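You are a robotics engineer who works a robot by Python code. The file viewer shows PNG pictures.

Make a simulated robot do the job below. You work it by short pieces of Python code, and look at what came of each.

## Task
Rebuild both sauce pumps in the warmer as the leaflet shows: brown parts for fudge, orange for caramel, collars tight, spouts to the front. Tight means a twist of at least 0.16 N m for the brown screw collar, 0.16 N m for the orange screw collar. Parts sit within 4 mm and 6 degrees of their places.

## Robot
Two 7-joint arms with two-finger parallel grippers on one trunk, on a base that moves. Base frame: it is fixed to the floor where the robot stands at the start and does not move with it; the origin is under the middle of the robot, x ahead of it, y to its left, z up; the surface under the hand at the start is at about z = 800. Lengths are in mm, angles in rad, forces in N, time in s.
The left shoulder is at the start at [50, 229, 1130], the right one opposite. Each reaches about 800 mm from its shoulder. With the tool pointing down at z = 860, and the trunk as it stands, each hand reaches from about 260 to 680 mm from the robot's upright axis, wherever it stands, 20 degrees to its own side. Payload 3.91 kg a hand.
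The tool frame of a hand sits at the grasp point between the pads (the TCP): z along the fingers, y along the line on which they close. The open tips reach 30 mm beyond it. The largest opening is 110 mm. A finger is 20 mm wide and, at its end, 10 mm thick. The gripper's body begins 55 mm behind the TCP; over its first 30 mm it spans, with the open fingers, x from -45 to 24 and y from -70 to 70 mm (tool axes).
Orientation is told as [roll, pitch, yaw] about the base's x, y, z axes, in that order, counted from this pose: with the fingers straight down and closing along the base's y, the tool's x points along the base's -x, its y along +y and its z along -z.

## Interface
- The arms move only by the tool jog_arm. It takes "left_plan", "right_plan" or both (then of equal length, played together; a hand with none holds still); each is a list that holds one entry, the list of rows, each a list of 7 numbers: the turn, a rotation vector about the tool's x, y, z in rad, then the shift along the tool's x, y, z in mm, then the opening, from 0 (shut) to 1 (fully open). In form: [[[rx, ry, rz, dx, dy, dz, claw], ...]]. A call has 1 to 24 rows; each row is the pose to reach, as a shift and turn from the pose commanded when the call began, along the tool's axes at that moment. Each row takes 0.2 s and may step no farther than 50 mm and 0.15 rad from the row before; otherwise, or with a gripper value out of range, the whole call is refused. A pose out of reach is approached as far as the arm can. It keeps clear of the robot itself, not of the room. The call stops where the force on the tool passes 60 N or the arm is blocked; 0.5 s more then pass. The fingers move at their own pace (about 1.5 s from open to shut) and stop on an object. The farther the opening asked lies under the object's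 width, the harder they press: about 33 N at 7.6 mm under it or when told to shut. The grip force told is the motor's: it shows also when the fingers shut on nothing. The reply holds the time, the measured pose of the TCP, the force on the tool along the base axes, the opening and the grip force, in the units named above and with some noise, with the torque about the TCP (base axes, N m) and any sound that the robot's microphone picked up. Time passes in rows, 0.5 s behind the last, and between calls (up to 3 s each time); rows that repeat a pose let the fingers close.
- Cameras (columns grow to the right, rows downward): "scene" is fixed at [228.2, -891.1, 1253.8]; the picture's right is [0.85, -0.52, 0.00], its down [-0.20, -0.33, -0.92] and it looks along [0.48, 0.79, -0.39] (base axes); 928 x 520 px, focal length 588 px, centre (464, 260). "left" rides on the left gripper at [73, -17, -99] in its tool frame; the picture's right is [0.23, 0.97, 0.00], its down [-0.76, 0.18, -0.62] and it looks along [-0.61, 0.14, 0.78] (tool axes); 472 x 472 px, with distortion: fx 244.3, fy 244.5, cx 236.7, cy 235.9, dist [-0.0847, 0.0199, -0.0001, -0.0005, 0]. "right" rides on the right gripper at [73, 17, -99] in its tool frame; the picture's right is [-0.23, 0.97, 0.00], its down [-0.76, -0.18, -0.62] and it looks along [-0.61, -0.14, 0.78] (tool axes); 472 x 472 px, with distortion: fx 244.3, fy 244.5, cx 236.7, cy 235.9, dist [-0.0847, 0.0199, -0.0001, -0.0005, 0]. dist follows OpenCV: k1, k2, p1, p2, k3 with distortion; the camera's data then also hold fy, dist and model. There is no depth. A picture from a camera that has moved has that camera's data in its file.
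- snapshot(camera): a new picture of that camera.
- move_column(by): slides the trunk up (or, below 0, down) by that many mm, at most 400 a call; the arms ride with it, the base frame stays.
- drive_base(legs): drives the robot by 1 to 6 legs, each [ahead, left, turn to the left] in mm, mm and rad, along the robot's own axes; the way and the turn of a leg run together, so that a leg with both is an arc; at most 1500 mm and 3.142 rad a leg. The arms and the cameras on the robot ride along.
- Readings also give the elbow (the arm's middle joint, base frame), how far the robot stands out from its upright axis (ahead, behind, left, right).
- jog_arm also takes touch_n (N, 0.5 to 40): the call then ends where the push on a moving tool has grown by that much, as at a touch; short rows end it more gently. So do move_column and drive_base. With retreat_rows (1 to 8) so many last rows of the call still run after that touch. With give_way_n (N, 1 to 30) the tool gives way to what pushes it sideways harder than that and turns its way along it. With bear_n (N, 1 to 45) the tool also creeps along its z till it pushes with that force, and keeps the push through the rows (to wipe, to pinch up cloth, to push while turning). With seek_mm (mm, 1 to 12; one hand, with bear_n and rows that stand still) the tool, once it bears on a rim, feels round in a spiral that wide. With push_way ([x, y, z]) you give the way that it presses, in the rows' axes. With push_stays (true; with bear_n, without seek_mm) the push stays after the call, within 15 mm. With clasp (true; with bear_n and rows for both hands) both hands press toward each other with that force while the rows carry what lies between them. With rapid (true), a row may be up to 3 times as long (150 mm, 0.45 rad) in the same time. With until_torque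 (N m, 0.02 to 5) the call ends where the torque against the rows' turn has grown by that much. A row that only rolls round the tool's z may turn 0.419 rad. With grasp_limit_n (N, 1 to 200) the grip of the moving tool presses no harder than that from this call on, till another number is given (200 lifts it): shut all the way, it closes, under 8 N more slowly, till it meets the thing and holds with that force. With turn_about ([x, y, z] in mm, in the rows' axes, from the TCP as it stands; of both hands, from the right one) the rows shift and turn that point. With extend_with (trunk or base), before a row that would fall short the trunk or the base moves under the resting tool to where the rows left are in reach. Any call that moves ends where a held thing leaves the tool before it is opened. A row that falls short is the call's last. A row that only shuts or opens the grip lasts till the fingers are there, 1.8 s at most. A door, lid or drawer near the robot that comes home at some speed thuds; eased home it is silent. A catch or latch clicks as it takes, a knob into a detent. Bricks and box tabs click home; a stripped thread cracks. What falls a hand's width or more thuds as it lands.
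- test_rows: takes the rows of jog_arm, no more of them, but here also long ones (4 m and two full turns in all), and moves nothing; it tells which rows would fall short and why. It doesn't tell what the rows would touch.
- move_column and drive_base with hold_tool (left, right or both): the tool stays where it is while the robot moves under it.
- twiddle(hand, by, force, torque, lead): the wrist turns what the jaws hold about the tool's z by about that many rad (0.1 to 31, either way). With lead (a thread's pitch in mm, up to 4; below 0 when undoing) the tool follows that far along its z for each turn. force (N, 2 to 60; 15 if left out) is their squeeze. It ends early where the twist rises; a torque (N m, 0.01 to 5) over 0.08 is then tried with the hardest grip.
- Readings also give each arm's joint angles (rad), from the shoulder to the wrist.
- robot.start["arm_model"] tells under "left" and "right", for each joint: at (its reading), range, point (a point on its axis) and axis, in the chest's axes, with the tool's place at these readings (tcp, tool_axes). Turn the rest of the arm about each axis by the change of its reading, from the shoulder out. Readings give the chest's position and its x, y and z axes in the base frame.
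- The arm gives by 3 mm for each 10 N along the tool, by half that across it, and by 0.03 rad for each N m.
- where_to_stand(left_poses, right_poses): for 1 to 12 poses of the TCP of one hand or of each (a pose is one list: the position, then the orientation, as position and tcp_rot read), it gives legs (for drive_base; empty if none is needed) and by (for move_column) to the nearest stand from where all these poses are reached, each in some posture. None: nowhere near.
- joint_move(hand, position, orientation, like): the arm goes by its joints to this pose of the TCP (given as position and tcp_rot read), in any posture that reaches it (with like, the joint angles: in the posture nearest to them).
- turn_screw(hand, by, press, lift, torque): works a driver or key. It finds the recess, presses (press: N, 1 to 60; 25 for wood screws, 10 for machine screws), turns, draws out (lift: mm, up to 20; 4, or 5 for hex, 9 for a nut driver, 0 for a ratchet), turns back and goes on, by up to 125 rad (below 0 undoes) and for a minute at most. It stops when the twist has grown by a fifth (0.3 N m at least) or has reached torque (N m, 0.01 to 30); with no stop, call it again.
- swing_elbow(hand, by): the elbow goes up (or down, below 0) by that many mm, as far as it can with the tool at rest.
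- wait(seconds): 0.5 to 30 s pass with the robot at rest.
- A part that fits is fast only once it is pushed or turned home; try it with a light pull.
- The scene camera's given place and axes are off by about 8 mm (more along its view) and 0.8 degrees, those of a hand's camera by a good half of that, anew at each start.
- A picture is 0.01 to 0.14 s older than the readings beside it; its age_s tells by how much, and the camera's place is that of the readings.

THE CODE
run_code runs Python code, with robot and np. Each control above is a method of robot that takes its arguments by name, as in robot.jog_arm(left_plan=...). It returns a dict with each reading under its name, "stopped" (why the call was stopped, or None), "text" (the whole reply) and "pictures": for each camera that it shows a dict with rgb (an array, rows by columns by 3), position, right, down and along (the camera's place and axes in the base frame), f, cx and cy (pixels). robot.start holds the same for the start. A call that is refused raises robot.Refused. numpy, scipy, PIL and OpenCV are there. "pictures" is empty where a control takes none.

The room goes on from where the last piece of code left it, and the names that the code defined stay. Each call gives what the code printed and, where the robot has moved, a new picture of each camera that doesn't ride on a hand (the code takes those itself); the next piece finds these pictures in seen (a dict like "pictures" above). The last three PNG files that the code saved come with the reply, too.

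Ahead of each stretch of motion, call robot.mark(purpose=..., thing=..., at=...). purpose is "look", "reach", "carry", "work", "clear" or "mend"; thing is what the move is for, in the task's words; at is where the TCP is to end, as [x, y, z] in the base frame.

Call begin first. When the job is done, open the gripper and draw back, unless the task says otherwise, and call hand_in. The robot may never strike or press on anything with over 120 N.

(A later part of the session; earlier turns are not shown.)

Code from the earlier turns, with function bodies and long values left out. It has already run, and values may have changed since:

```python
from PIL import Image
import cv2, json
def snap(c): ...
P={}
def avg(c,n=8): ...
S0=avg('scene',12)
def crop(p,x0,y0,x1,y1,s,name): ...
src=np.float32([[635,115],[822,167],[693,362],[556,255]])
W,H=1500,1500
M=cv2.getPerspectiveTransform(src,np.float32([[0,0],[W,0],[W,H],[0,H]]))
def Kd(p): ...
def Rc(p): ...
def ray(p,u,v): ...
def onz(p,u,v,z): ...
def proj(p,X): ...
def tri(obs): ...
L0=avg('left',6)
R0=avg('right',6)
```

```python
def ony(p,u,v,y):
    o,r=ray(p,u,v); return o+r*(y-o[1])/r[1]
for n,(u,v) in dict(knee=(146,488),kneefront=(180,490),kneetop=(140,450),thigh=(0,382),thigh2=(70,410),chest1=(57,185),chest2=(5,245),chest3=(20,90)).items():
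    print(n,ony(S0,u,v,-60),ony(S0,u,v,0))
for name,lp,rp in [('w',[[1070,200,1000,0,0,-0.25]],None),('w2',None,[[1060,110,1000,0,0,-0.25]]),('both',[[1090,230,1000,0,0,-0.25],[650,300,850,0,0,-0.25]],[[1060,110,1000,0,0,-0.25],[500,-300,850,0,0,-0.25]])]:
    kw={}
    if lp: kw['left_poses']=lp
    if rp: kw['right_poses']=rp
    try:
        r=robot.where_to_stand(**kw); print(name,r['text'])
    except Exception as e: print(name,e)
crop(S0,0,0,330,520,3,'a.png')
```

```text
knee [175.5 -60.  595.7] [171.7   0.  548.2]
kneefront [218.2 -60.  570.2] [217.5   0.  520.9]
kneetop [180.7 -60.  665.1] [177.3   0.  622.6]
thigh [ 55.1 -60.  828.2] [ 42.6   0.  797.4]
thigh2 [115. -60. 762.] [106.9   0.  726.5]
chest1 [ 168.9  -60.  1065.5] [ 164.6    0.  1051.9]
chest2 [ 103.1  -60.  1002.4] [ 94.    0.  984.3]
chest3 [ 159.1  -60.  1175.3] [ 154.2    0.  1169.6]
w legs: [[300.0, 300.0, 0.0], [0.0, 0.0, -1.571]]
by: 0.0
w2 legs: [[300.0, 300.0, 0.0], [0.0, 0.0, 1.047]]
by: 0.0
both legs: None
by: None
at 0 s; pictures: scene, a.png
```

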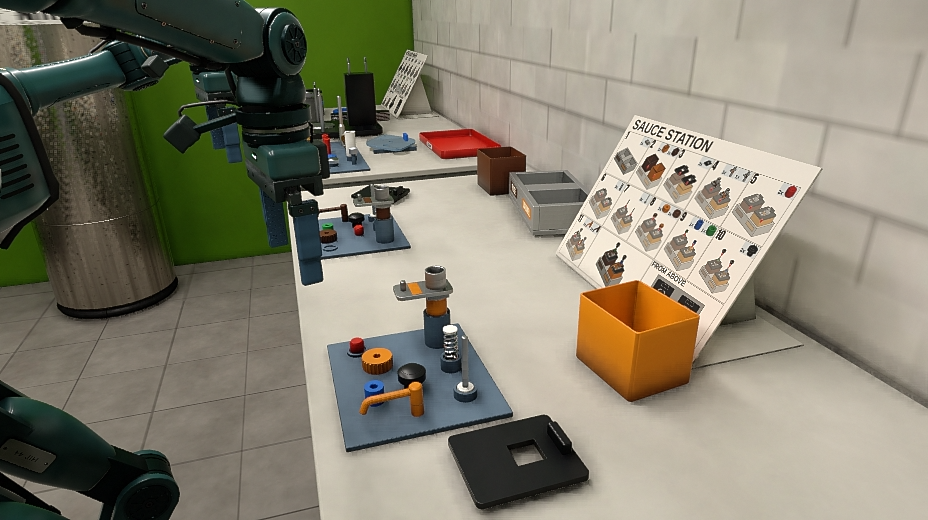

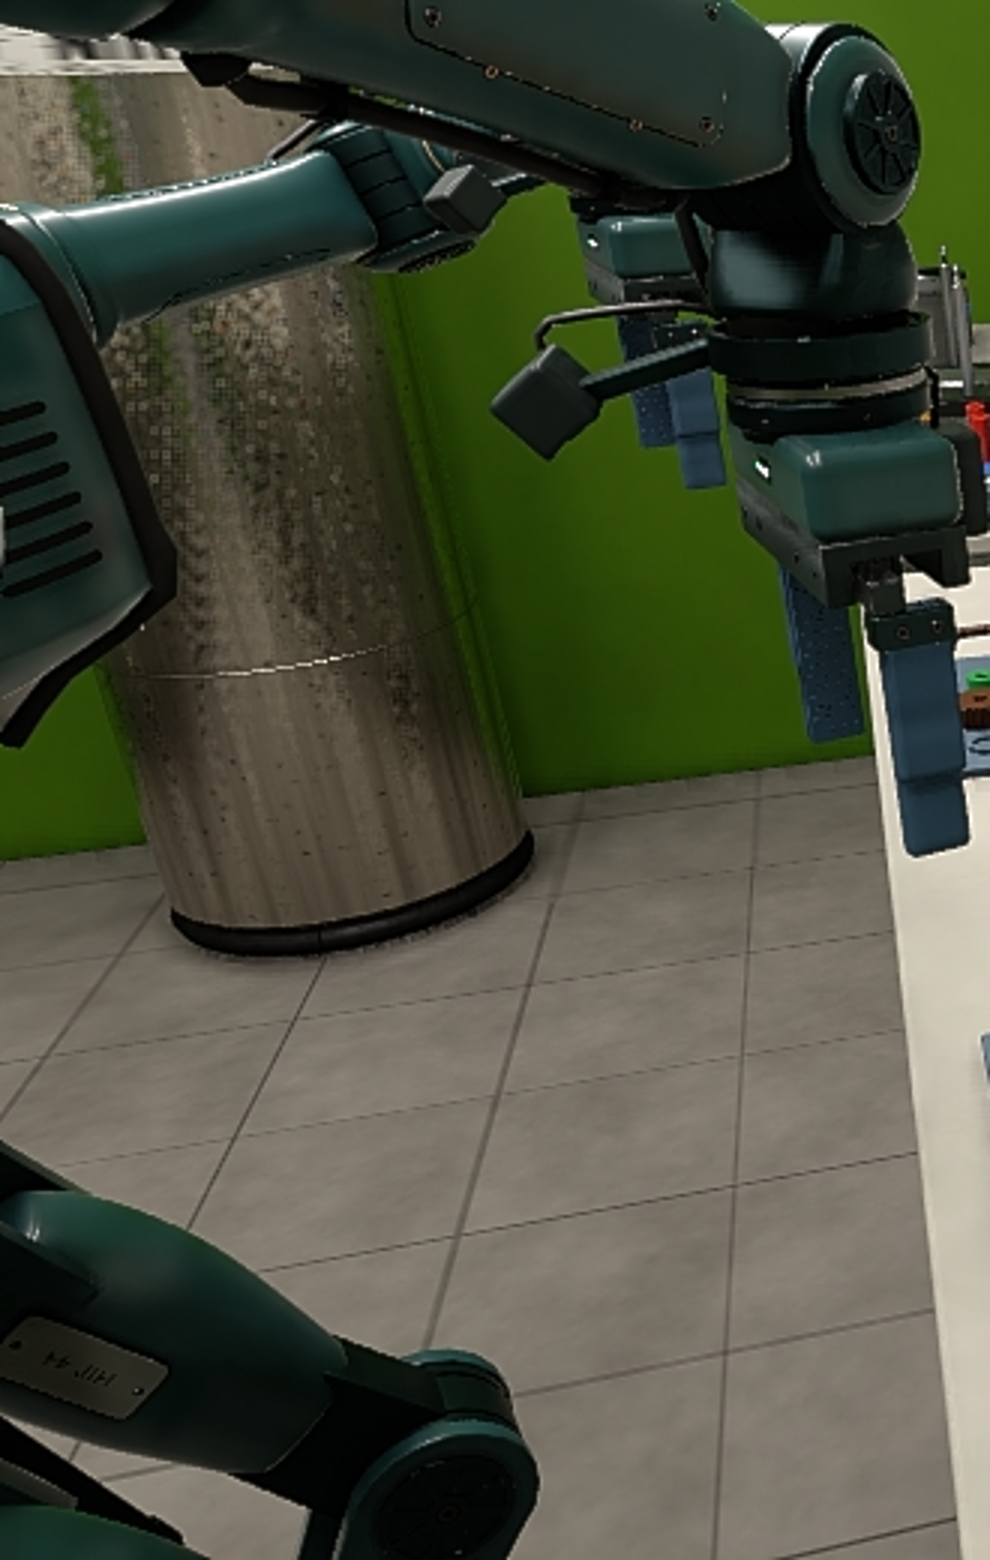

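```python
from scipy.spatial.transform import Rotation as Rot
from scipy.optimize import least_squares
AM=robot.start['arm_model']
TY=np.radians(-14.3)
def Rz(a): return Rot.from_rotvec([0,0,a]).as_matrix()
def W(u,v,z=0): return Rz(TY)@np.array([u,v,z],float)
def UV(X): return Rz(-TY)@np.array(X,float)
R0T=np.diag([-1.,1,-1])
def Rtool(rpy): return Rot.from_euler('xyz',rpy).as_matrix()@R0T
def rpy_of(R): return Rot.from_matrix(R@R0T).as_euler('xyz')
def rodr(a,t):
    K=np.array([[0,-a[2],a[1]],[a[2],0,-a[0]],[-a[1],a[0],0]]); return np.eye(3)+np.sin(t)*K+(1-np.cos(t))*K@K
def fk(h,q):
    m=AM[h];R=np.eye(3);t=np.zeros(3);pts=[];axs=[]
    for i in range(7):
        a=np.array(m['axis'][i]);a=a/np.linalg.norm(a);p=np.array(m['point'][i])
        pts.append(R@p+t);axs.append(R@a)
        Ri=rodr(a,q[i]-m['at'][i]);t=R@(p-Ri@p)+t;R=R@Ri
    return R@np.array(m['tcp'])+t,R@np.array(m['tool_axes']).T,np.array(pts),np.array(axs)
for n,(u,v,z) in dict(w_fr_bot=(533.5,235,803),w_fl_bot=(509.5,200,803),bj_f=(490.5,194.5,800),bj_l=(477.5,184.5,800),blid1=(351.5,196,808),blid2=(410,190,808),blid3=(390,204,808),oj_f=(631,400,800),oj_l=(576.5,356,800),oj_r=(689,382,800)).items():
    print(n,UV(onz(S0,u,v,z)))
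for z in (860,865,870):
    print(z,[UV(onz(S0,u,v,z)) for u,v in [(534,204),(509.5,172.5),(567,171)]])
for z in (895,905):
    print(z,[UV(onz(S0,u,v,z)) for u,v in [(637.5,333),(580.5,293.5),(638,280.5),(699.5,315.5)]])
    print(z,[UV(onz(S0,u,v,z)) for u,v in [(490.5,158.5),(477.5,149),(511,147),(526,155)]])
print('legs',UV(onz(L0,40,56,0)),UV(onz(L0,302,185,0)))
print('edge L',[UV(onz(L0,u/2,v/2,800)) for u,v in [(0,117),(400,300),(620,412),(878,550)]])
print('edge R',[UV(onz(R0,u/2,v/2,800)) for u,v in [(100,218),(470,213),(800,224)]])
```

```text
w_fr_bot [945.1 309.9 803. ]
w_fl_bot [989.9 571.5 803. ]
bj_f [962.7 643.4 800. ]
bj_l [960.8 749.7 800. ]
blid1 [597.6 712.8 808. ]
blid2 [757.6 723.4 808. ]
blid3 [681.9 612.9 808. ]
oj_f [ 826.8 -276.4  800. ]
oj_l [ 808.7 -162.   800. ]
oj_r [ 922.3 -264.4  800. ]
860 [array([961.9, 352.5, 860. ]), array([1011.7,  632.3,  860. ]), array([1166.3,  601.7,  860. ])]
865 [array([955.3, 337.8, 865. ]), array([1004.4,  614. ,  865. ]), array([1157. ,  583.8,  865. ])]
870 [array([948.7, 323. , 870. ]), array([997.2, 595.7, 870. ]), array([1147.8,  565.9,  870. ])]
895 [array([ 826.8, -271.8,  895. ]), array([ 811.7, -152.8,  895. ]), array([ 911.9, -138.6,  895. ]), array([ 927.9, -255.9,  895. ])]
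895 [array([966.7, 659.5, 895. ]), array([970.9, 783.1, 895. ]), array([1072.6,  780.3,  895. ]), array([1073.8,  670.6,  895. ])]
905 [array([ 816. , -286.7,  905. ]), array([ 801.4, -171.1,  905. ]), array([ 898.8, -157.3,  905. ]), array([ 914.4, -271.3,  905. ])]
905 [array([952. , 618.6, 905. ]), array([956.1, 738.7, 905. ]), array([1055. ,  736.1,  905. ]), array([1056.2,  629.4,  905. ])]
legs [ 652.2 -521.5    0. ] [647.9 761.3   0. ]
edge L [array([427.6, -83.7, 800. ]), array([424.4, 194.6, 800. ]), array([426.9, 403.9, 800. ]), array([431.3, 795.7, 800. ])]
edge R [array([ 424.2, -440.3,  800. ]), array([ 422.2, -200.1,  800. ]), array([419. ,  14.8, 800. ])]
at 0 s; pictures: none, as the robot has not moved
```

```python
def pose(u,v,z,yaw_t=0): return list(W(u,v,z))+[0,0,float(TY+np.radians(yaw_t))]
def wts(lp=None,rp=None):
    kw={}
    if lp: kw['left_poses']=lp
    if rp: kw['right_poses']=rp
    r=robot.where_to_stand(**kw)
    if r['legs'] is None: return None
    x,y,h=0,0,0
    for a,l,t in r['legs']:
        x+=a*np.cos(h)-l*np.sin(h);y+=a*np.sin(h)+l*np.cos(h);h+=t
    return UV([x,y,0])[:2],round(np.degrees(h-TY)),r['by'],r['legs']
wp=[pose(1045,355,920,-10),pose(1068,497,920,-10),pose(1068,497,1080,-10)]
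print(wts(wp))
print(wts(wp+[pose(620,-220,850,-10),pose(500,-70,830,-10)]))
print(wts(wp+[pose(620,320,850,-10),pose(500,480,830,-10)]))
print(wts(wp+[pose(620,320,850,-10),pose(500,480,830,-10),pose(620,-220,850,-10)]))
print(wts(wp+[pose(1018,715,900,-10)]))
for u in (1100,1130,1160,1200):
    print(u,wts([pose(u,100,950,-10)]))
```

```text
None
None
None
None
None
1100 None
1130 None
1160 None
1200 None
at 0 s; pictures: scene
```

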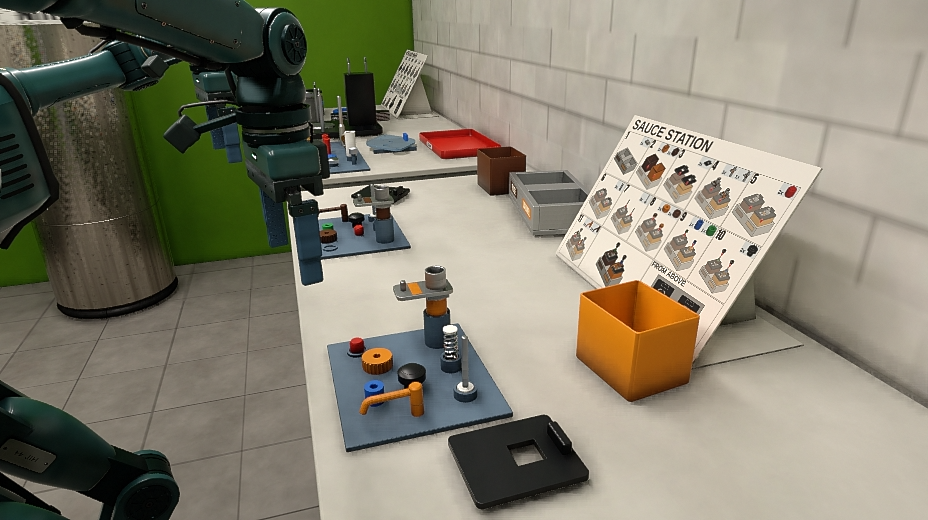

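```python
import time
t0=time.time()
for (u,v) in [(1045,355),(1068,497),(1020,715),(1000,100),(1040,100),(1070,100),(1040,-100),(1040,230),(960,400),(900,400)]:
    print((u,v),'L',wts([pose(u,v,980,-10)]),'| R',wts(None,[pose(u,v,980,-10)]),round(time.time()-t0))
```

```text
(1045, 355) L None | R None 1
(1068, 497) L None | R None 1
(1020, 715) L (array([215.2, 674. ]), -76, 0.0, [[375.0, 600.0, 0.0], [0.0, 0.0, -1.571]]) | R (array([250.8, 837.9]), 74, 0.0, [[450.0, 750.0, 0.0], [0.0, 0.0, 1.047]]) 2
(1000, 100) L (array([218. ,  55.6]), -76, 0.0, [[225.0, 0.0, 0.0], [0.0, 0.0, -1.571]]) | R (array([218. ,  55.6]), 74, 0.0, [[225.0, 0.0, 0.0], [0.0, 0.0, 1.047]]) 3
(1040, 100) L None | R None 3
(1070, 100) L None | R None 4
(1040, -100) L None | R None 5
(1040, 230) L None | R None 5
(960, 400) L (array([216.6, 364.8]), -76, 0.0, [[300.0, 300.0, 0.0], [0.0, 0.0, -1.571]]) | R (array([216.6, 364.8]), 74, 0.0, [[300.0, 300.0, 0.0], [0.0, 0.0, 1.047]]) 6
(900, 400) L (array([216.6, 364.8]), -46, 0.0, [[300.0, 300.0, 0.0], [0.0, 0.0, -1.047]]) | R (array([216.6, 364.8]), 74, 0.0, [[300.0, 300.0, 0.0], [0.0, 0.0, 1.047]]) 6
at 0 s; pictures: scene
```

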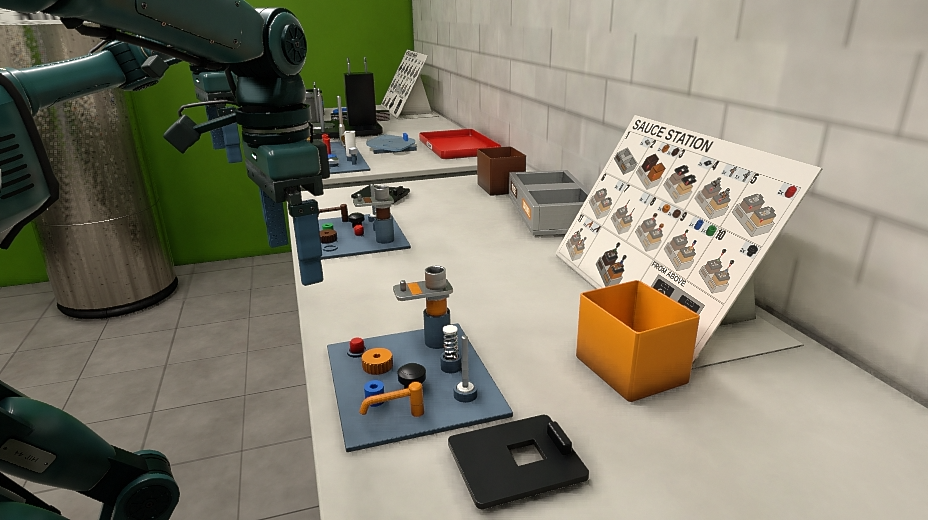

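```python
LAST={'r':robot.start}
def rd(n=1):
    rs=[robot.snapshot(camera='left') for _ in range(n)]
    LAST['r']=rs[-1]
    p=np.mean([r['left_position'] for r in rs],0)
    R=Rot.from_matrix([Rtool(r['left_tcp_rot']) for r in rs]).mean().as_matrix()
    return p,R,rs
def basepose(n=6):
    rs=[robot.snapshot(camera='left') for _ in range(n)]
    c=np.mean([r['chest position'] for r in rs],0); b=np.mean([r['robot x, y, heading'] for r in rs],0)
    return c,b
def drive_to(u,v,hd_t,**kw):
    c,b=basepose()
    h=b[2]; th=TY+np.radians(hd_t)-h
    d=(Rz(-h)@(W(u,v)-np.array([c[0],c[1],0])))[:2]
    if abs(th)<0.02: th=0.;al=d
    else:
        V=np.array([[np.sin(th),-(1-np.cos(th))],[1-np.cos(th),np.sin(th)]])/th; al=np.linalg.solve(V,d)
    r=robot.drive_base(legs=[[float(al[0]),float(al[1]),float(th)]],**kw); LAST['r']=r
    c,b=basepose(); print('stand',UV(c),np.degrees(b[2]-TY).round(1),'stopped',r['stopped'])
    return r
print(robot.snapshot(camera='left')['text'])
print('can',UV(onz(S0,120,318,0)))
robot.mark(purpose='reach',thing='brown jar',at=[float(x) for x in W(1018,656,905)])
r=drive_to(230,630,-77)
print(r['text'])
```

```text
taken
can [-344.1 1859.     0. ]
Traceback (most recent call last):
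  File "code8", line 26, in <module>
    r=drive_to(230,630,-77)
  File "code8", line 14, in drive_to
    c,b=basepose()
        ~~~~~~~~^^
  File "code8", line 11, in basepose
    c=np.mean([r['chest position'] for r in rs],0); b=np.mean([r['robot x, y, heading'] for r in rs],0)
               ~^^^^^^^^^^^^^^^^^^
KeyError: 'chest position'
at 0 s; pictures: none, as the robot has not moved
```

```python
r=robot.snapshot(camera='left'); print({k:v for k,v in r.items() if k!='pictures'})
np.set_printoptions(precision=4)
for i in range(5):
    p=snap('left'); print(p['position'],p['right'],p['along'],p['age_s'])
s=robot.start
print(s['pictures'].keys())
for h,p in (('left',L0),('right',R0)):
    R=Rtool(s[h+'_tcp_rot']); print(R.T@(p['position']-np.array(s[h+'_position'])), (R.T@Rc(p)).T)
np.set_printoptions(precision=1)
```

```text
{'stopped': None, 'text': 'taken', 'taken': ''}
[ 324.2  109.3 1166.4] [-0.227   0.9739 -0.0002] [ 0.6065  0.1412 -0.7824] 0.051
[ 324.2  109.3 1166.4] [-0.227   0.9739 -0.0002] [ 0.6065  0.1412 -0.7824] 0.051
[ 324.2  109.3 1166.4] [-0.227   0.9739 -0.0002] [ 0.6065  0.1412 -0.7824] 0.051
[ 324.2  109.3 1166.4] [-0.227   0.9739 -0.0002] [ 0.6065  0.1412 -0.7824] 0.051
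[ 324.2  109.3 1166.4] [-0.227   0.9739 -0.0002] [ 0.6065  0.1412 -0.7824] 0.051
dict_keys(['scene', 'right', 'left'])
[ 72.2    -18.002  -99.0362] [[ 0.227   0.9739  0.0021]
 [-0.762   0.1789 -0.6223]
 [-0.6065  0.1396  0.7827]]
[ 72.7     17.5    -99.9826] [[-0.2258  0.9742 -0.    ]
 [-0.7621 -0.1766 -0.6229]
 [-0.6069 -0.1406  0.7823]]
at 0 s; pictures: none, as the robot has not moved
```

```python
LOG=[]
def note(r):
    LAST['r']=r; LOG.append({k:v for k,v in r.items() if k not in('pictures',)}); return r
def basepose():
    r=LAST['r']; ax=np.array(r['chest axes']); return np.array(r['chest position']),np.arctan2(ax[0][1],ax[0][0])
def drive_to(u,v,hd_t,**kw):
    c,h=basepose()
    th=TY+np.radians(hd_t)-h
    d=(Rz(-h)@(W(u,v)-np.array([c[0],c[1],0])))[:2]
    if abs(th)<0.03: th=0.;al=d
    else:
        V=np.array([[np.sin(th),-(1-np.cos(th))],[1-np.cos(th),np.sin(th)]])/th; al=np.linalg.solve(V,d)
    r=note(robot.drive_base(legs=[[float(al[0]),float(al[1]),float(th)]],**kw))
    c,h=basepose(); print('stand',UV(c),np.degrees(h-TY).round(1),'stopped',r['stopped'])
    return r
robot.mark(purpose='reach',thing='brown jar',at=[float(x) for x in W(1018,656,905)])
r=drive_to(230,630,-77)
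print(r['text']); print(r['pictures'].keys())
```

```text
stand [ 247.5  629.5 1130.5] -79.3 stopped None
time: 6.9
left_position: [496.3, 145.9, 1069.1]
left_tcp_rot: [0.001, -0.001, -1.631]
left_wrist_force: [0.8, 0.2, -0.8]
left_moment: [-0.02, 0.02, 0.0]
left_gripper_width: 110.1
left_gripper_force: 0.1
left_joint angles: [1.7, 0.646, -1.302, 1.918, -1.347, 1.857, -1.822]
left_elbow: [774.0, 219.6, 1169.3]
right_position: [72.0, 193.0, 1036.1]
right_tcp_rot: [0.0, 0.001, -1.632]
right_wrist_force: [0.4, -0.1, 0.2]
right_moment: [-0.02, -0.01, 0.03]
right_gripper_width: 110.2
right_gripper_force: 0.0
right_joint angles: [-0.374, 2.236, 0.422, 2.068, -1.033, 1.262, -2.464]
right_elbow: [-81.7, 438.5, 1308.5]
trunk travel left (down, up): [-350.0, 153.0]
robot x, y, heading: [395.0, 546.7, -1.635]
stands out: [442.0, 295.0, 464.0, 543.0]
chest position: [395.3, 548.9, 1130.5]
chest axes: [[-0.0621, -0.9981, -0.0001], [0.9981, -0.0621, 0.0004], [-0.0004, -0.0001, 1.0]]
cut short: leg 1
dict_keys([])
at 7 s; pictures: scene
```

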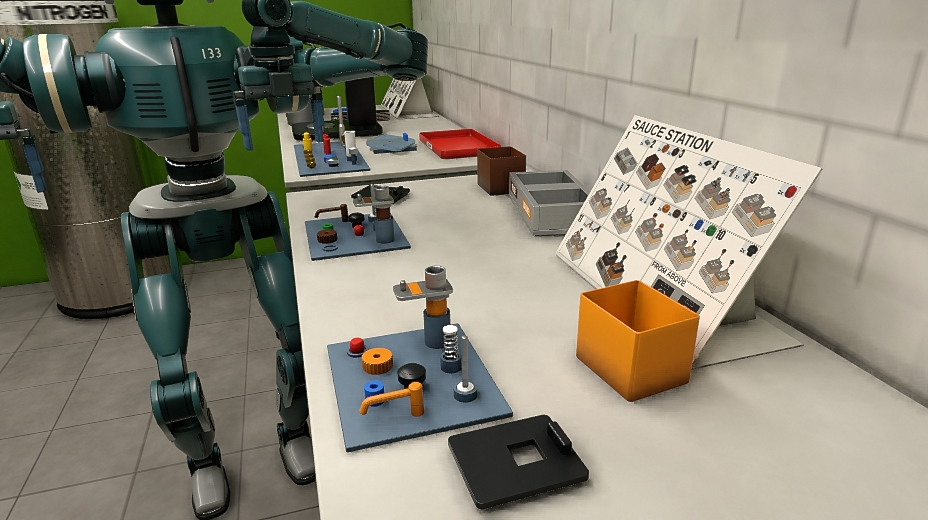

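```python
print({k:v for k,v in r.items() if k not in ('text','pictures') and not k.startswith(('left','right'))})
S1=snap('scene'); L1=snap('left')
crop(S1,200,130,380,350,6,'a.png')
crop(L1,0,0,472,472,2.5,'b.png')
def onv(p,u,v,vv):
    o,r=ray(p,u,v);o=UV(o);r=UV(r); return o+r*(vv-o[1])/r[1]
for px in [(270,200),(280,215),(288,255),(297,310)]:
    print(px,onv(S1,*px,620),onv(S1,*px,560))
print(UV(onz(S1,288,200,800)),UV(onz(S1,291,230,800)))
```

```text
{'stopped': None, 'time': 6.9, 'trunk travel left (down, up)': [-350.0, 153.0], 'robot x, y, heading': [395.0, 546.7, -1.635], 'stands out': [442.0, 295.0, 464.0, 543.0], 'chest position': [395.3, 548.9, 1130.5], 'chest axes': [[-0.0621, -0.9981, -0.0001], [0.9981, -0.0621, 0.0004], [-0.0004, -0.0001, 1.0]], 'cut short': 'leg 1'}
(270, 200) [395.3 620.  842.2] [397.2 560.  859.5]
(280, 215) [413.6 620.  802.7] [414.8 560.  821.7]
(288, 255) [420.5 620.  697.1] [421.4 560.  720.5]
(297, 310) [425.8 620.  541.8] [426.4 560.  571.8]
[435.9 752.2 800. ] [435.4 509.3 800. ]
at 7 s; pictures: a.png, b.png
```

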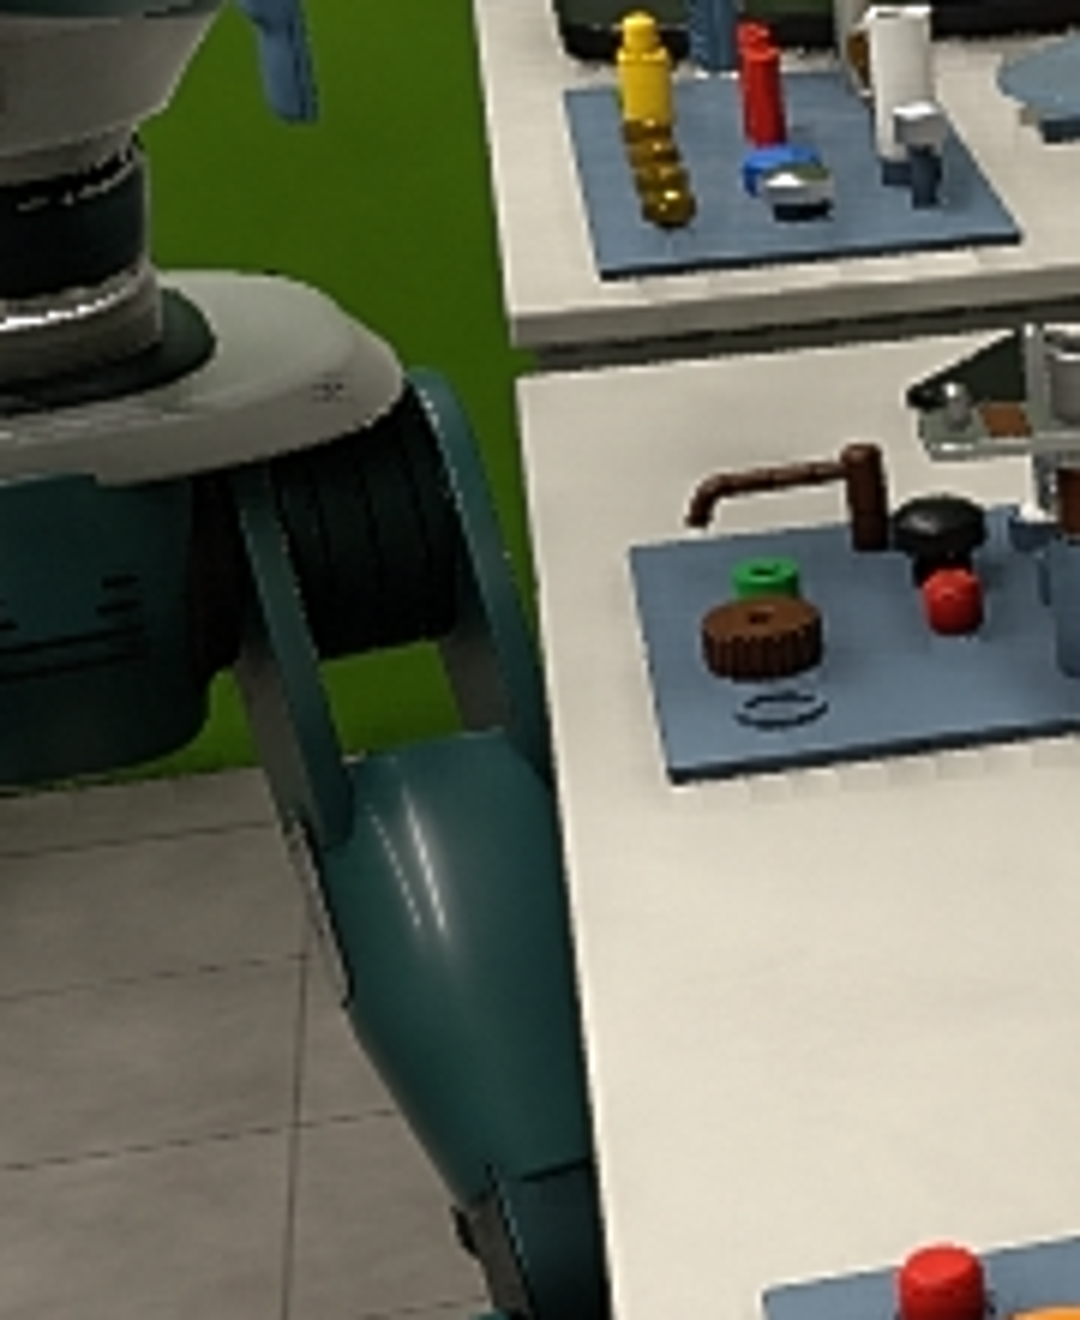

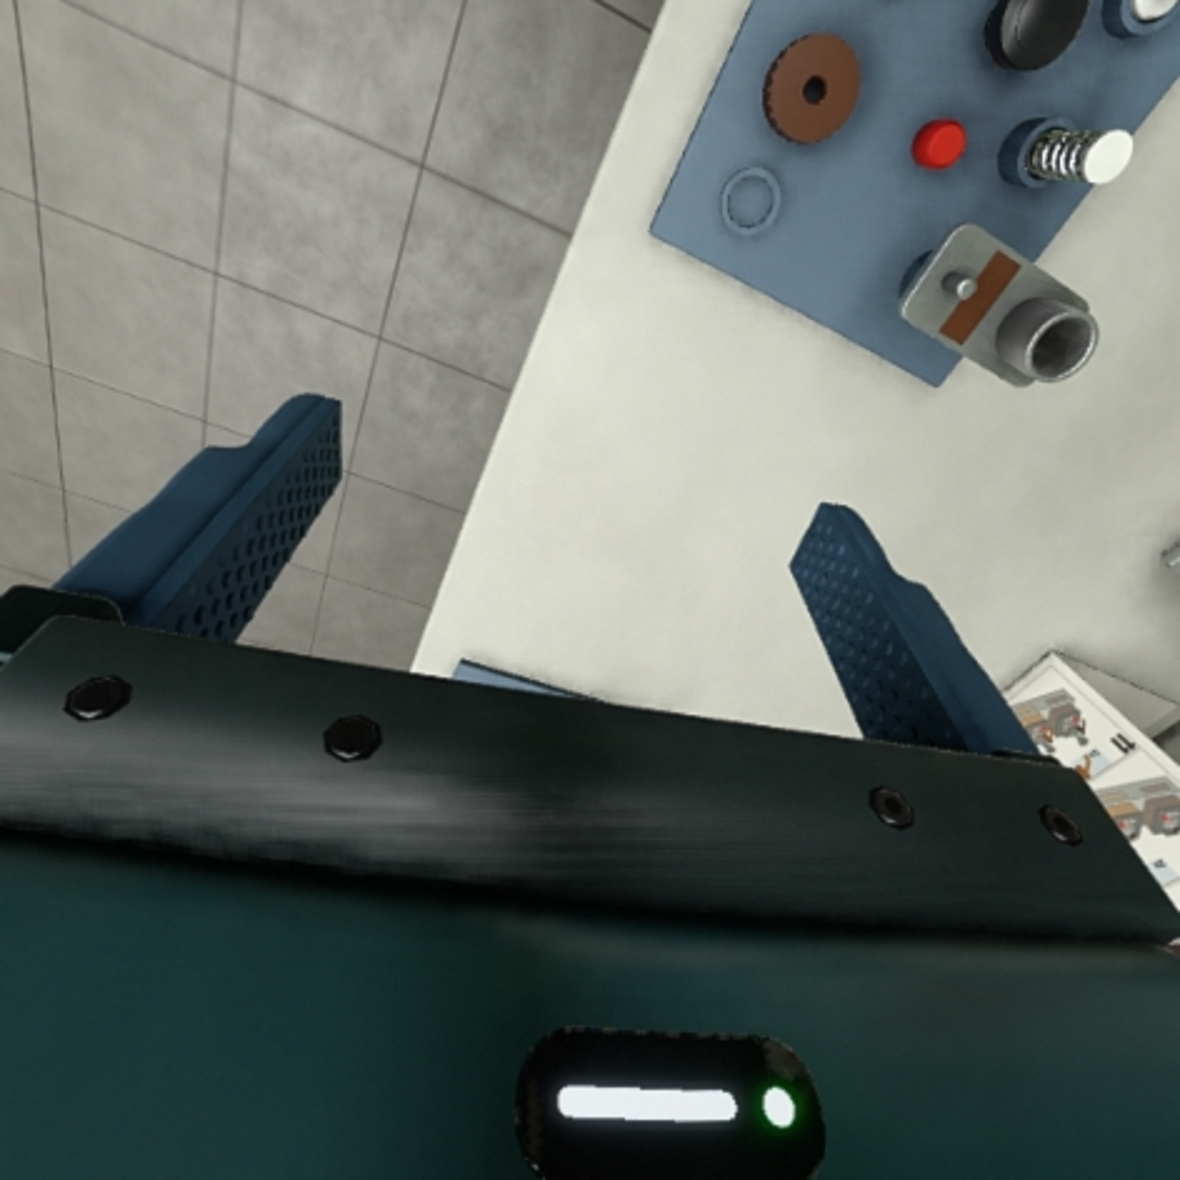

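```python
def RT(yaw_t,pitch=0.,roll=0.):
    # tool down, yaw in table frame (deg); pitch>0 points the fingers ahead (away from the camera)
    return Rz(TY+np.radians(yaw_t))@Rot.from_euler('xy',[roll,-pitch],degrees=True).as_matrix()@R0T
def cur(h):
    r=LAST['r']; return np.array(r[h+'_position'],float),Rtool(r[h+'_tcp_rot'])
GR={'left':1.0,'right':1.0}
def dense(p0,R0,g0,wps,blend):
    # wps: (p,R,g) ; rounded corners
    P=[np.r_[p0,0.]];Rs=[R0];G=[g0]
    for i,(p,R,g) in enumerate(wps):
        P.append(np.r_[p,i+1.]);Rs.append(R if R is not None else Rs[-1]);G.append(G[-1] if g is None else g)
    n=len(P)-1
    L=[max(np.linalg.norm((P[i+1]-P[i])[:3]),1e-6) for i in range(n)]
    pts=[P[0]]
    for i in range(1,n):
        b=blend[i-1] if hasattr(blend,'__len__') else blend
        a=P[i]+(P[i-1]-P[i])*min(b/L[i-1],0.5 if i>1 else 0.9); c=P[i]+(P[i+1]-P[i])*min(b/L[i],0.5 if i<n-1 else 0.9)
        pts+=list(np.linspace(pts[-1],a,40)[1:])
        pts+=[(1-t)**2*a+2*t*(1-t)*P[i]+t*t*c for t in np.linspace(0,1,30)[1:]]
    pts+=list(np.linspace(pts[-1],P[-1],40)[1:])
    pts=np.array(pts)
    def ori(s):
        i=min(int(s),n-1);f=s-i
        return Rs[i]@Rot.from_rotvec(f*Rot.from_matrix(Rs[i].T@Rs[i+1]).as_rotvec()).as_matrix(),G[i]+f*(G[i+1]-G[i])
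    return pts,ori
def plan(h,wps,v=42,blend=50,n=None,start=None,wrot=320):
    p0,R0=cur(h) if start is None else start
    pts,ori=dense(p0,R0,GR[h],wps,blend)
    Rs=[ori(s)[0] for s in pts[:,3]]
    ds=[max(np.linalg.norm(pts[i+1,:3]-pts[i,:3]),wrot*Rot.from_matrix(Rs[i].T@Rs[i+1]).magnitude(),1e-7) for i in range(len(pts)-1)]
    S=np.r_[0,np.cumsum(ds)]
    if n is None: n=max(2,int(np.ceil(S[-1]/v))+2)
    k=np.arange(n)+0.5; w=np.minimum(1,np.minimum(k,n-k)/2.0)
    ss=np.cumsum(w)/w.sum()*S[-1]
    out=[]
    for s in ss:
        x=np.array([np.interp(s,S,pts[:,j]) for j in range(4)]);R,g=ori(x[3]); out.append((x[:3],R,g))
    return out
def rows_of(h,poses,start=None):
    p0,R0=cur(h) if start is None else start
    return [[float(x) for x in np.r_[Rot.from_matrix(R0.T@R).as_rotvec(),R0.T@(p-p0),np.clip(g,0,1)]] for p,R,g in poses]
def show(r,hs):
    for h in hs:
        R=Rtool(r[h+'_tcp_rot']); e=np.degrees(Rot.from_matrix(Rz(-TY)@R@R0T).as_euler('xyz'))
        print(h,'uvz',UV(r[h+'_position']),'rpy',e,'F',UV(r[h+'_wrist_force']),'M',np.round(UV(r[h+'_moment']),2).tolist(),'w',r[h+'_gripper_width'],'gf',r[h+'_gripper_force'],'q',np.round(r[h+'_joint angles'],2).tolist(),'elb',UV(r[h+'_elbow']))
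    ex={k:v for k,v in r.items() if k not in robot.start and k!='pictures'}
    print('  t',r['time'],'stopped',r['stopped'],ex)
def run(pl,**kw):
    a={h+'_plan':[rows_of(h,ps)] for h,ps in pl.items()}
    r=note(robot.jog_arm(**a,**kw))
    for h,ps in pl.items(): GR[h]=ps[-1][2]
    show(r,pl.keys()); return r
def go(h,wps,v=42,blend=50,n=None,**kw):
    ps=plan(h,wps,v,blend,n)
    while len(ps)>24:
        k=(len(ps)+1)//2 if len(ps)<=48 else 24
        r=run({h:ps[:k]},**kw); ps=ps[k:]
        if r['stopped']: return r
    return run({h:ps},**kw)
def test(h,wps,blend=50,start=None):
    ps=plan(h,wps,42,blend)
    if len(ps)>24: ps=plan(h,wps,42,blend,n=24)
    r=robot.test_rows(**{h+'_plan':[rows_of(h,ps)]}); print(len(ps),r['text']); return r
def mark(pu,th,at): robot.mark(purpose=pu,thing=th,at=[float(x) for x in at])
p,R=cur('left'); print(UV(p))
np.set_printoptions(precision=4); print(R.T@(L1['position']-p),(R.T@Rc(L1)).T); np.set_printoptions(precision=1)
test('left',[(W(860,430,1040),RT(-10),0.7)])
test('left',[(W(860,430,1040),RT(-10),0.7),(W(1020,430,930),RT(-10),0.7),(W(1020,430,880),RT(-10),0.7)])
test('left',[(W(860,430,1040),RT(-10),0.7),(W(1044,428,930),RT(-10),0.7),(W(1044,428,880),RT(-10),0.7)])
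```

```text
[ 444.9  264.  1069.1]
[ 72.386  -15.6942 -95.3882] [[ 0.2277  0.9737  0.0008]
 [-0.7621  0.1789 -0.6223]
 [-0.6061  0.1411  0.7827]]
13 every row is in reach
19 every row is in reach
19 every row is in reach
at 7 s; pictures: scene
```

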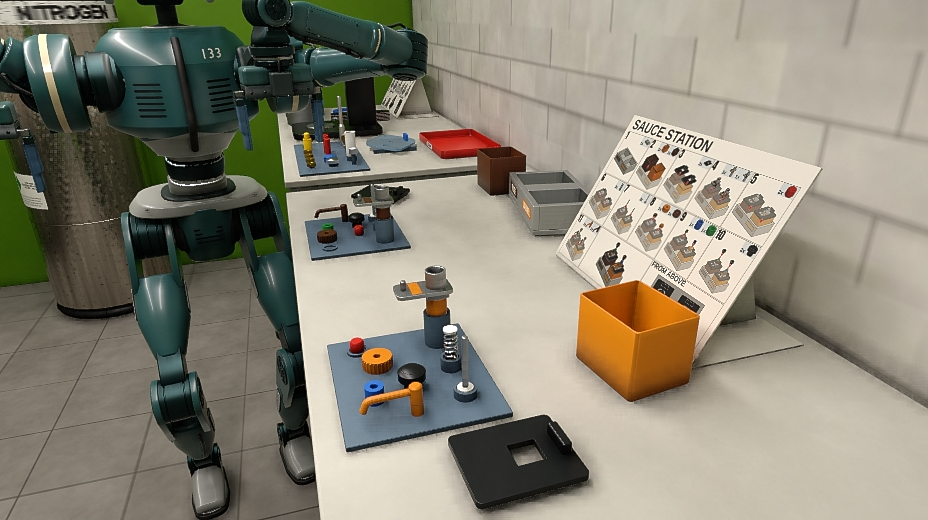

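```python
r=note(robot.wait(seconds=0.5)); show(r,['left','right']); print(UV(r['chest position']),r['chest axes'])
La=snap('left'); p,R=cur('left')
np.set_printoptions(precision=4); print(La['position'],L1['position'],R.T@(La['position']-p),(R.T@Rc(La)).T); np.set_printoptions(precision=1)
```

```text
left uvz [ 445.3  264.3 1069.1] rpy [  0.1  -0.1 -79.1] F [-0.4 -0.2  0.9] M [0.0, -0.01, 0.0] w 110.1 gf 0.0 q [1.7, 0.65, -1.3, 1.92, -1.35, 1.86, -1.82] elb [ 695.8  404.  1169.3]
right uvz [  22.5  205.  1036.3] rpy [  0.    0.1 -79.2] F [ 1.  -0.  -0.1] M [-0.03, 0.03, 0.02] w 110.2 gf 0.1 q [-0.37, 2.24, 0.42, 2.07, -1.03, 1.26, -2.46] elb [-187.5  404.7 1308.5]
  t 7.4 stopped None {'left_mean force': [0.12, -0.16, -0.07], 'right_mean force': [-0.05, 0.0, 0.08]}
[ 247.8  629.7 1130.5] [[-0.0621, -0.9981, 0.0], [0.9981, -0.0621, 0.0], [0.0, 0.0, 1.0]]
[ 485.4  219.3 1164.4] [ 484.9  219.2 1164.4] [ 72.2861 -15.6882 -95.3881] [[ 0.2278  0.9737  0.0012]
 [-0.762   0.1792 -0.6223]
 [-0.6061  0.1408  0.7827]]
at 7 s; pictures: scene
```

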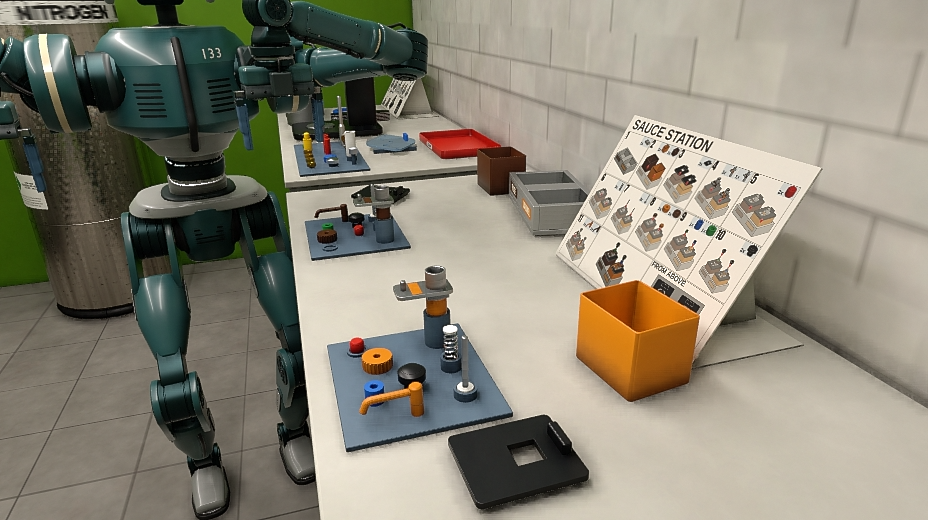

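```python
PIC={}
def pic(h,name,s=2.5,save=True):
    p=snap(h); p=dict(p); p['tcp'],p['Rt']=cur(h); p['q']=np.array(LAST['r'][h+'_joint angles']); p['hand']=h; p['w']=LAST['r'][h+'_gripper_width']
    p['chest']=basepose()
    PIC[name]=p
    if save: crop(p,0,0,472,330,s,name+'.png')
    print(name,'mount',p['Rt'].T@(p['position']-p['tcp']))
    return p
mark('reach','warmer',W(1035,428,880))
r=go('left',[(W(900,435,1010),RT(-10),0.7)])
p=pic('left','w1',3)
```

```text
left uvz [ 900.7  434.8 1008.9] rpy [  0.2   0.2 -10.1] F [0.4 0.2 0.4] M [0.0, -0.01, -0.03] w 76.9 gf 0.1 q [1.56, 1.7, -1.34, 1.54, -1.58, 1.79, -2.1] elb [ 780.7  705.3 1130.1]
  t 10.7 stopped None {"left joints allow a turn about the tool's z of": [0.873, -5.061]}
w1 mount [ 72.6 -15.7 -97.1]
at 11 s; pictures: scene, w1.png
```

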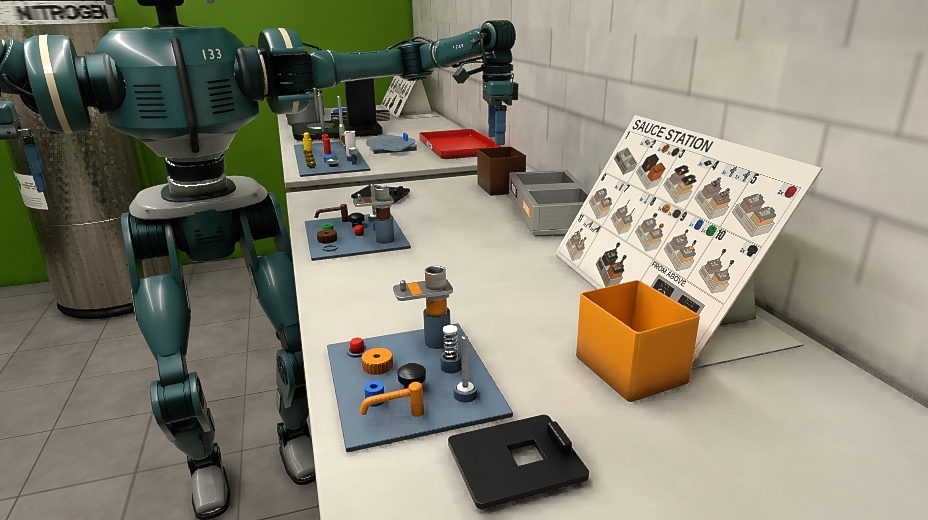

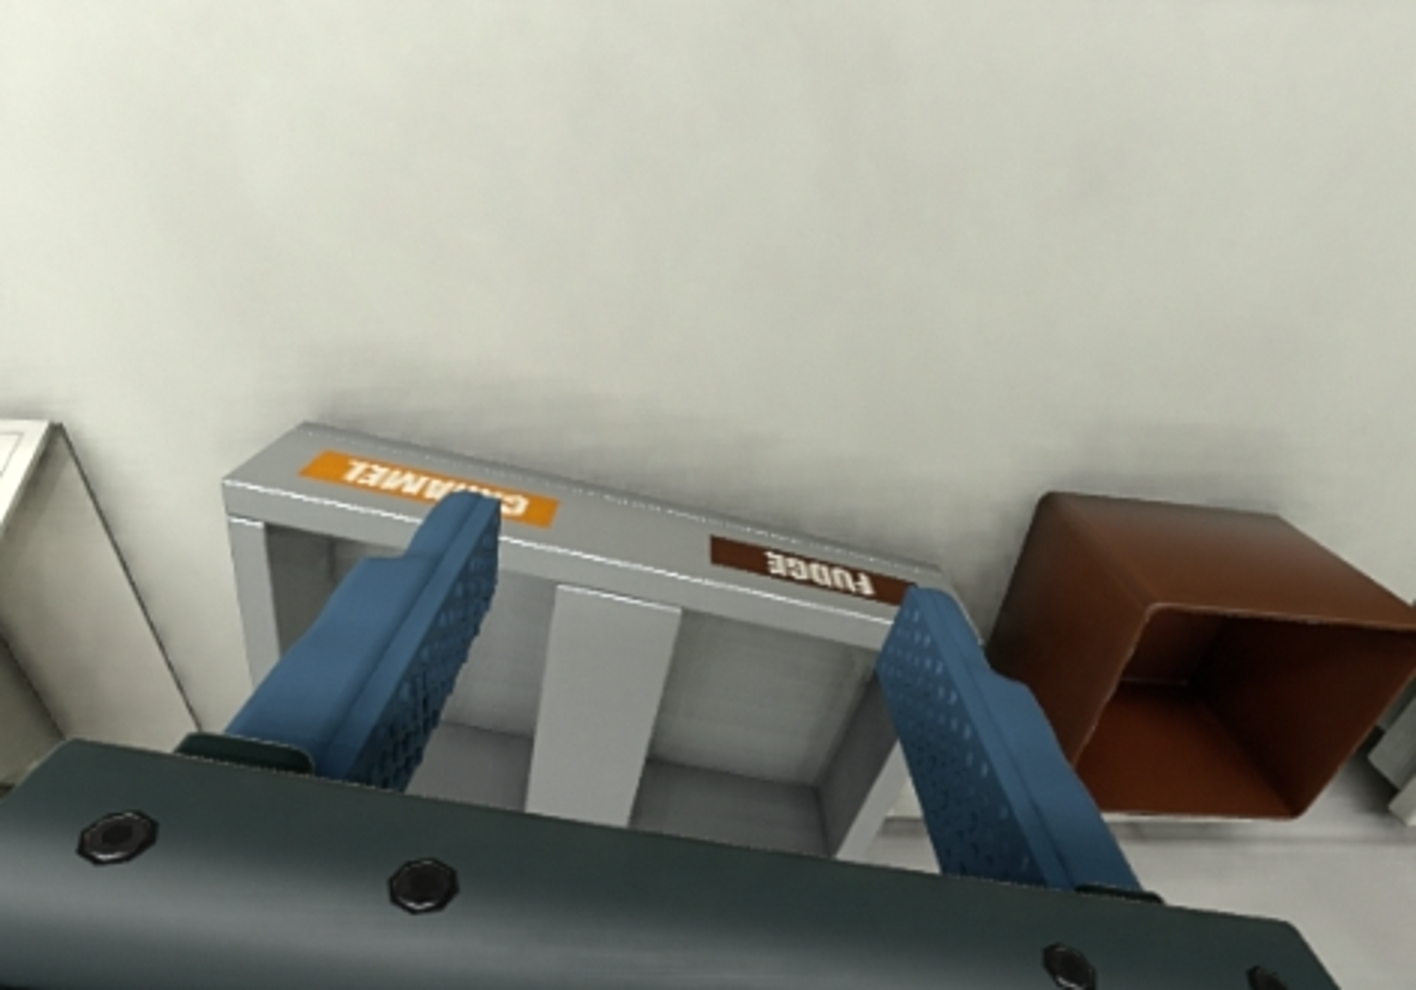

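```python
p=PIC['w1']
pts=dict(fr_top=(223,480),fr_bot=(305,422),fl_bot=(940,565),div_fr=(558,585),div_fl=(682,607),div_r=(526,810),div_l=(630,826),wellc_fr=(264,521),wellf_fl=(878,652),wf_bl_floor=(818,785),wf_b=(650,760),wall=(900,833))
for z in (865,872):
    print(z,{k:UV(onz(p,u/3,v/3,z))[:2] for k,(u,v) in pts.items() if 'bot' not in k})
print({k:UV(onz(p,u/3,v/3,803))[:2] for k,(u,v) in pts.items() if 'bot' in k or 'wf' in k or k=='wall'})
for z in (895,):
    print([UV(onz(p,u/3,v/3,z))[:2] for u,v in [(1148,604),(1416,630),(1300,820),(1075,812)]])
print([UV(onz(p,u/3,v/3,800))[:2] for u,v in [(1045,492),(1278,514),(990,650)]])
```

```text
865 {'fr_top': array([925.6, 268.3]), 'div_fr': array([962.6, 383.2]), 'div_fl': array([969.9, 429.7]), 'div_r': array([1084.4,  358.8]), 'div_l': array([1092.8,  408.1]), 'wellc_fr': array([940.7, 278.5]), 'wellf_fl': array([986.4, 508.3]), 'wf_bl_floor': array([1060.9,  495. ]), 'wf_b': array([1049.1,  417.7]), 'wall': array([1091.9,  540.4])}
872 {'fr_top': array([922.7, 273.1]), 'div_fr': array([958.7, 384.6]), 'div_fl': array([965.7, 429.7]), 'div_r': array([1076.9,  360.9]), 'div_l': array([1085.1,  408.8]), 'wellc_fr': array([937.3, 282.9]), 'wellf_fl': array([981.7, 506. ]), 'wf_bl_floor': array([1054.1,  493.1]), 'wf_b': array([1042.6,  418.1]), 'wall': array([1084.2,  537.2])}
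{'fr_bot': array([924.9, 270.3]), 'fl_bot': array([977.7, 547.6]), 'wf_bl_floor': array([1121.1,  511.2]), 'wf_b': array([1106.2,  414.1]), 'wall': array([1160. ,  568.3])}
[array([941.7, 588.5]), array([945.3, 696.8]), array([1045.2,  709.2]), array([1043.2,  600.2])]
[array([940.6, 587.4]), array([942.2, 702.5]), array([1025. ,  586.4])]
at 11 s; pictures: none, as the robot has not moved
```

```python
print('tray',[UV(onz(L1,u/2.5,v/2.5,806)) for u,v in [(650,232),(938,386)]])
mark('reach','warmer',W(1028,394,864))
wps=[(W(1028,394,945),RT(-10.8),0.7),(W(1028,394,864),RT(-10.8),0.7)]
test('left',wps)
r=go('left',wps,v=32,blend=45)
p=pic('left','w2',3)
```

```text
tray [array([462.7, 301.6, 806. ]), array([660.3, 302.3, 806. ])]
8 every row is in reach
left uvz [1028.9  393.5  863.7] rpy [ -0.4  -0.1 -10.7] F [-0.3  0.   0.2] M [-0.01, -0.0, -0.03] w 76.9 gf 0.0 q [1.26, 1.24, -1.38, 0.55, -1.52, 1.42, -2.65] elb [ 783.   564.4 1095.9]
  t 13.0 stopped None {"left joints allow a turn about the tool's z of": [0.349, -5.585]}
w2 mount [ 74.3 -17.8 -98.4]
at 13 s; pictures: scene, w2.png
```

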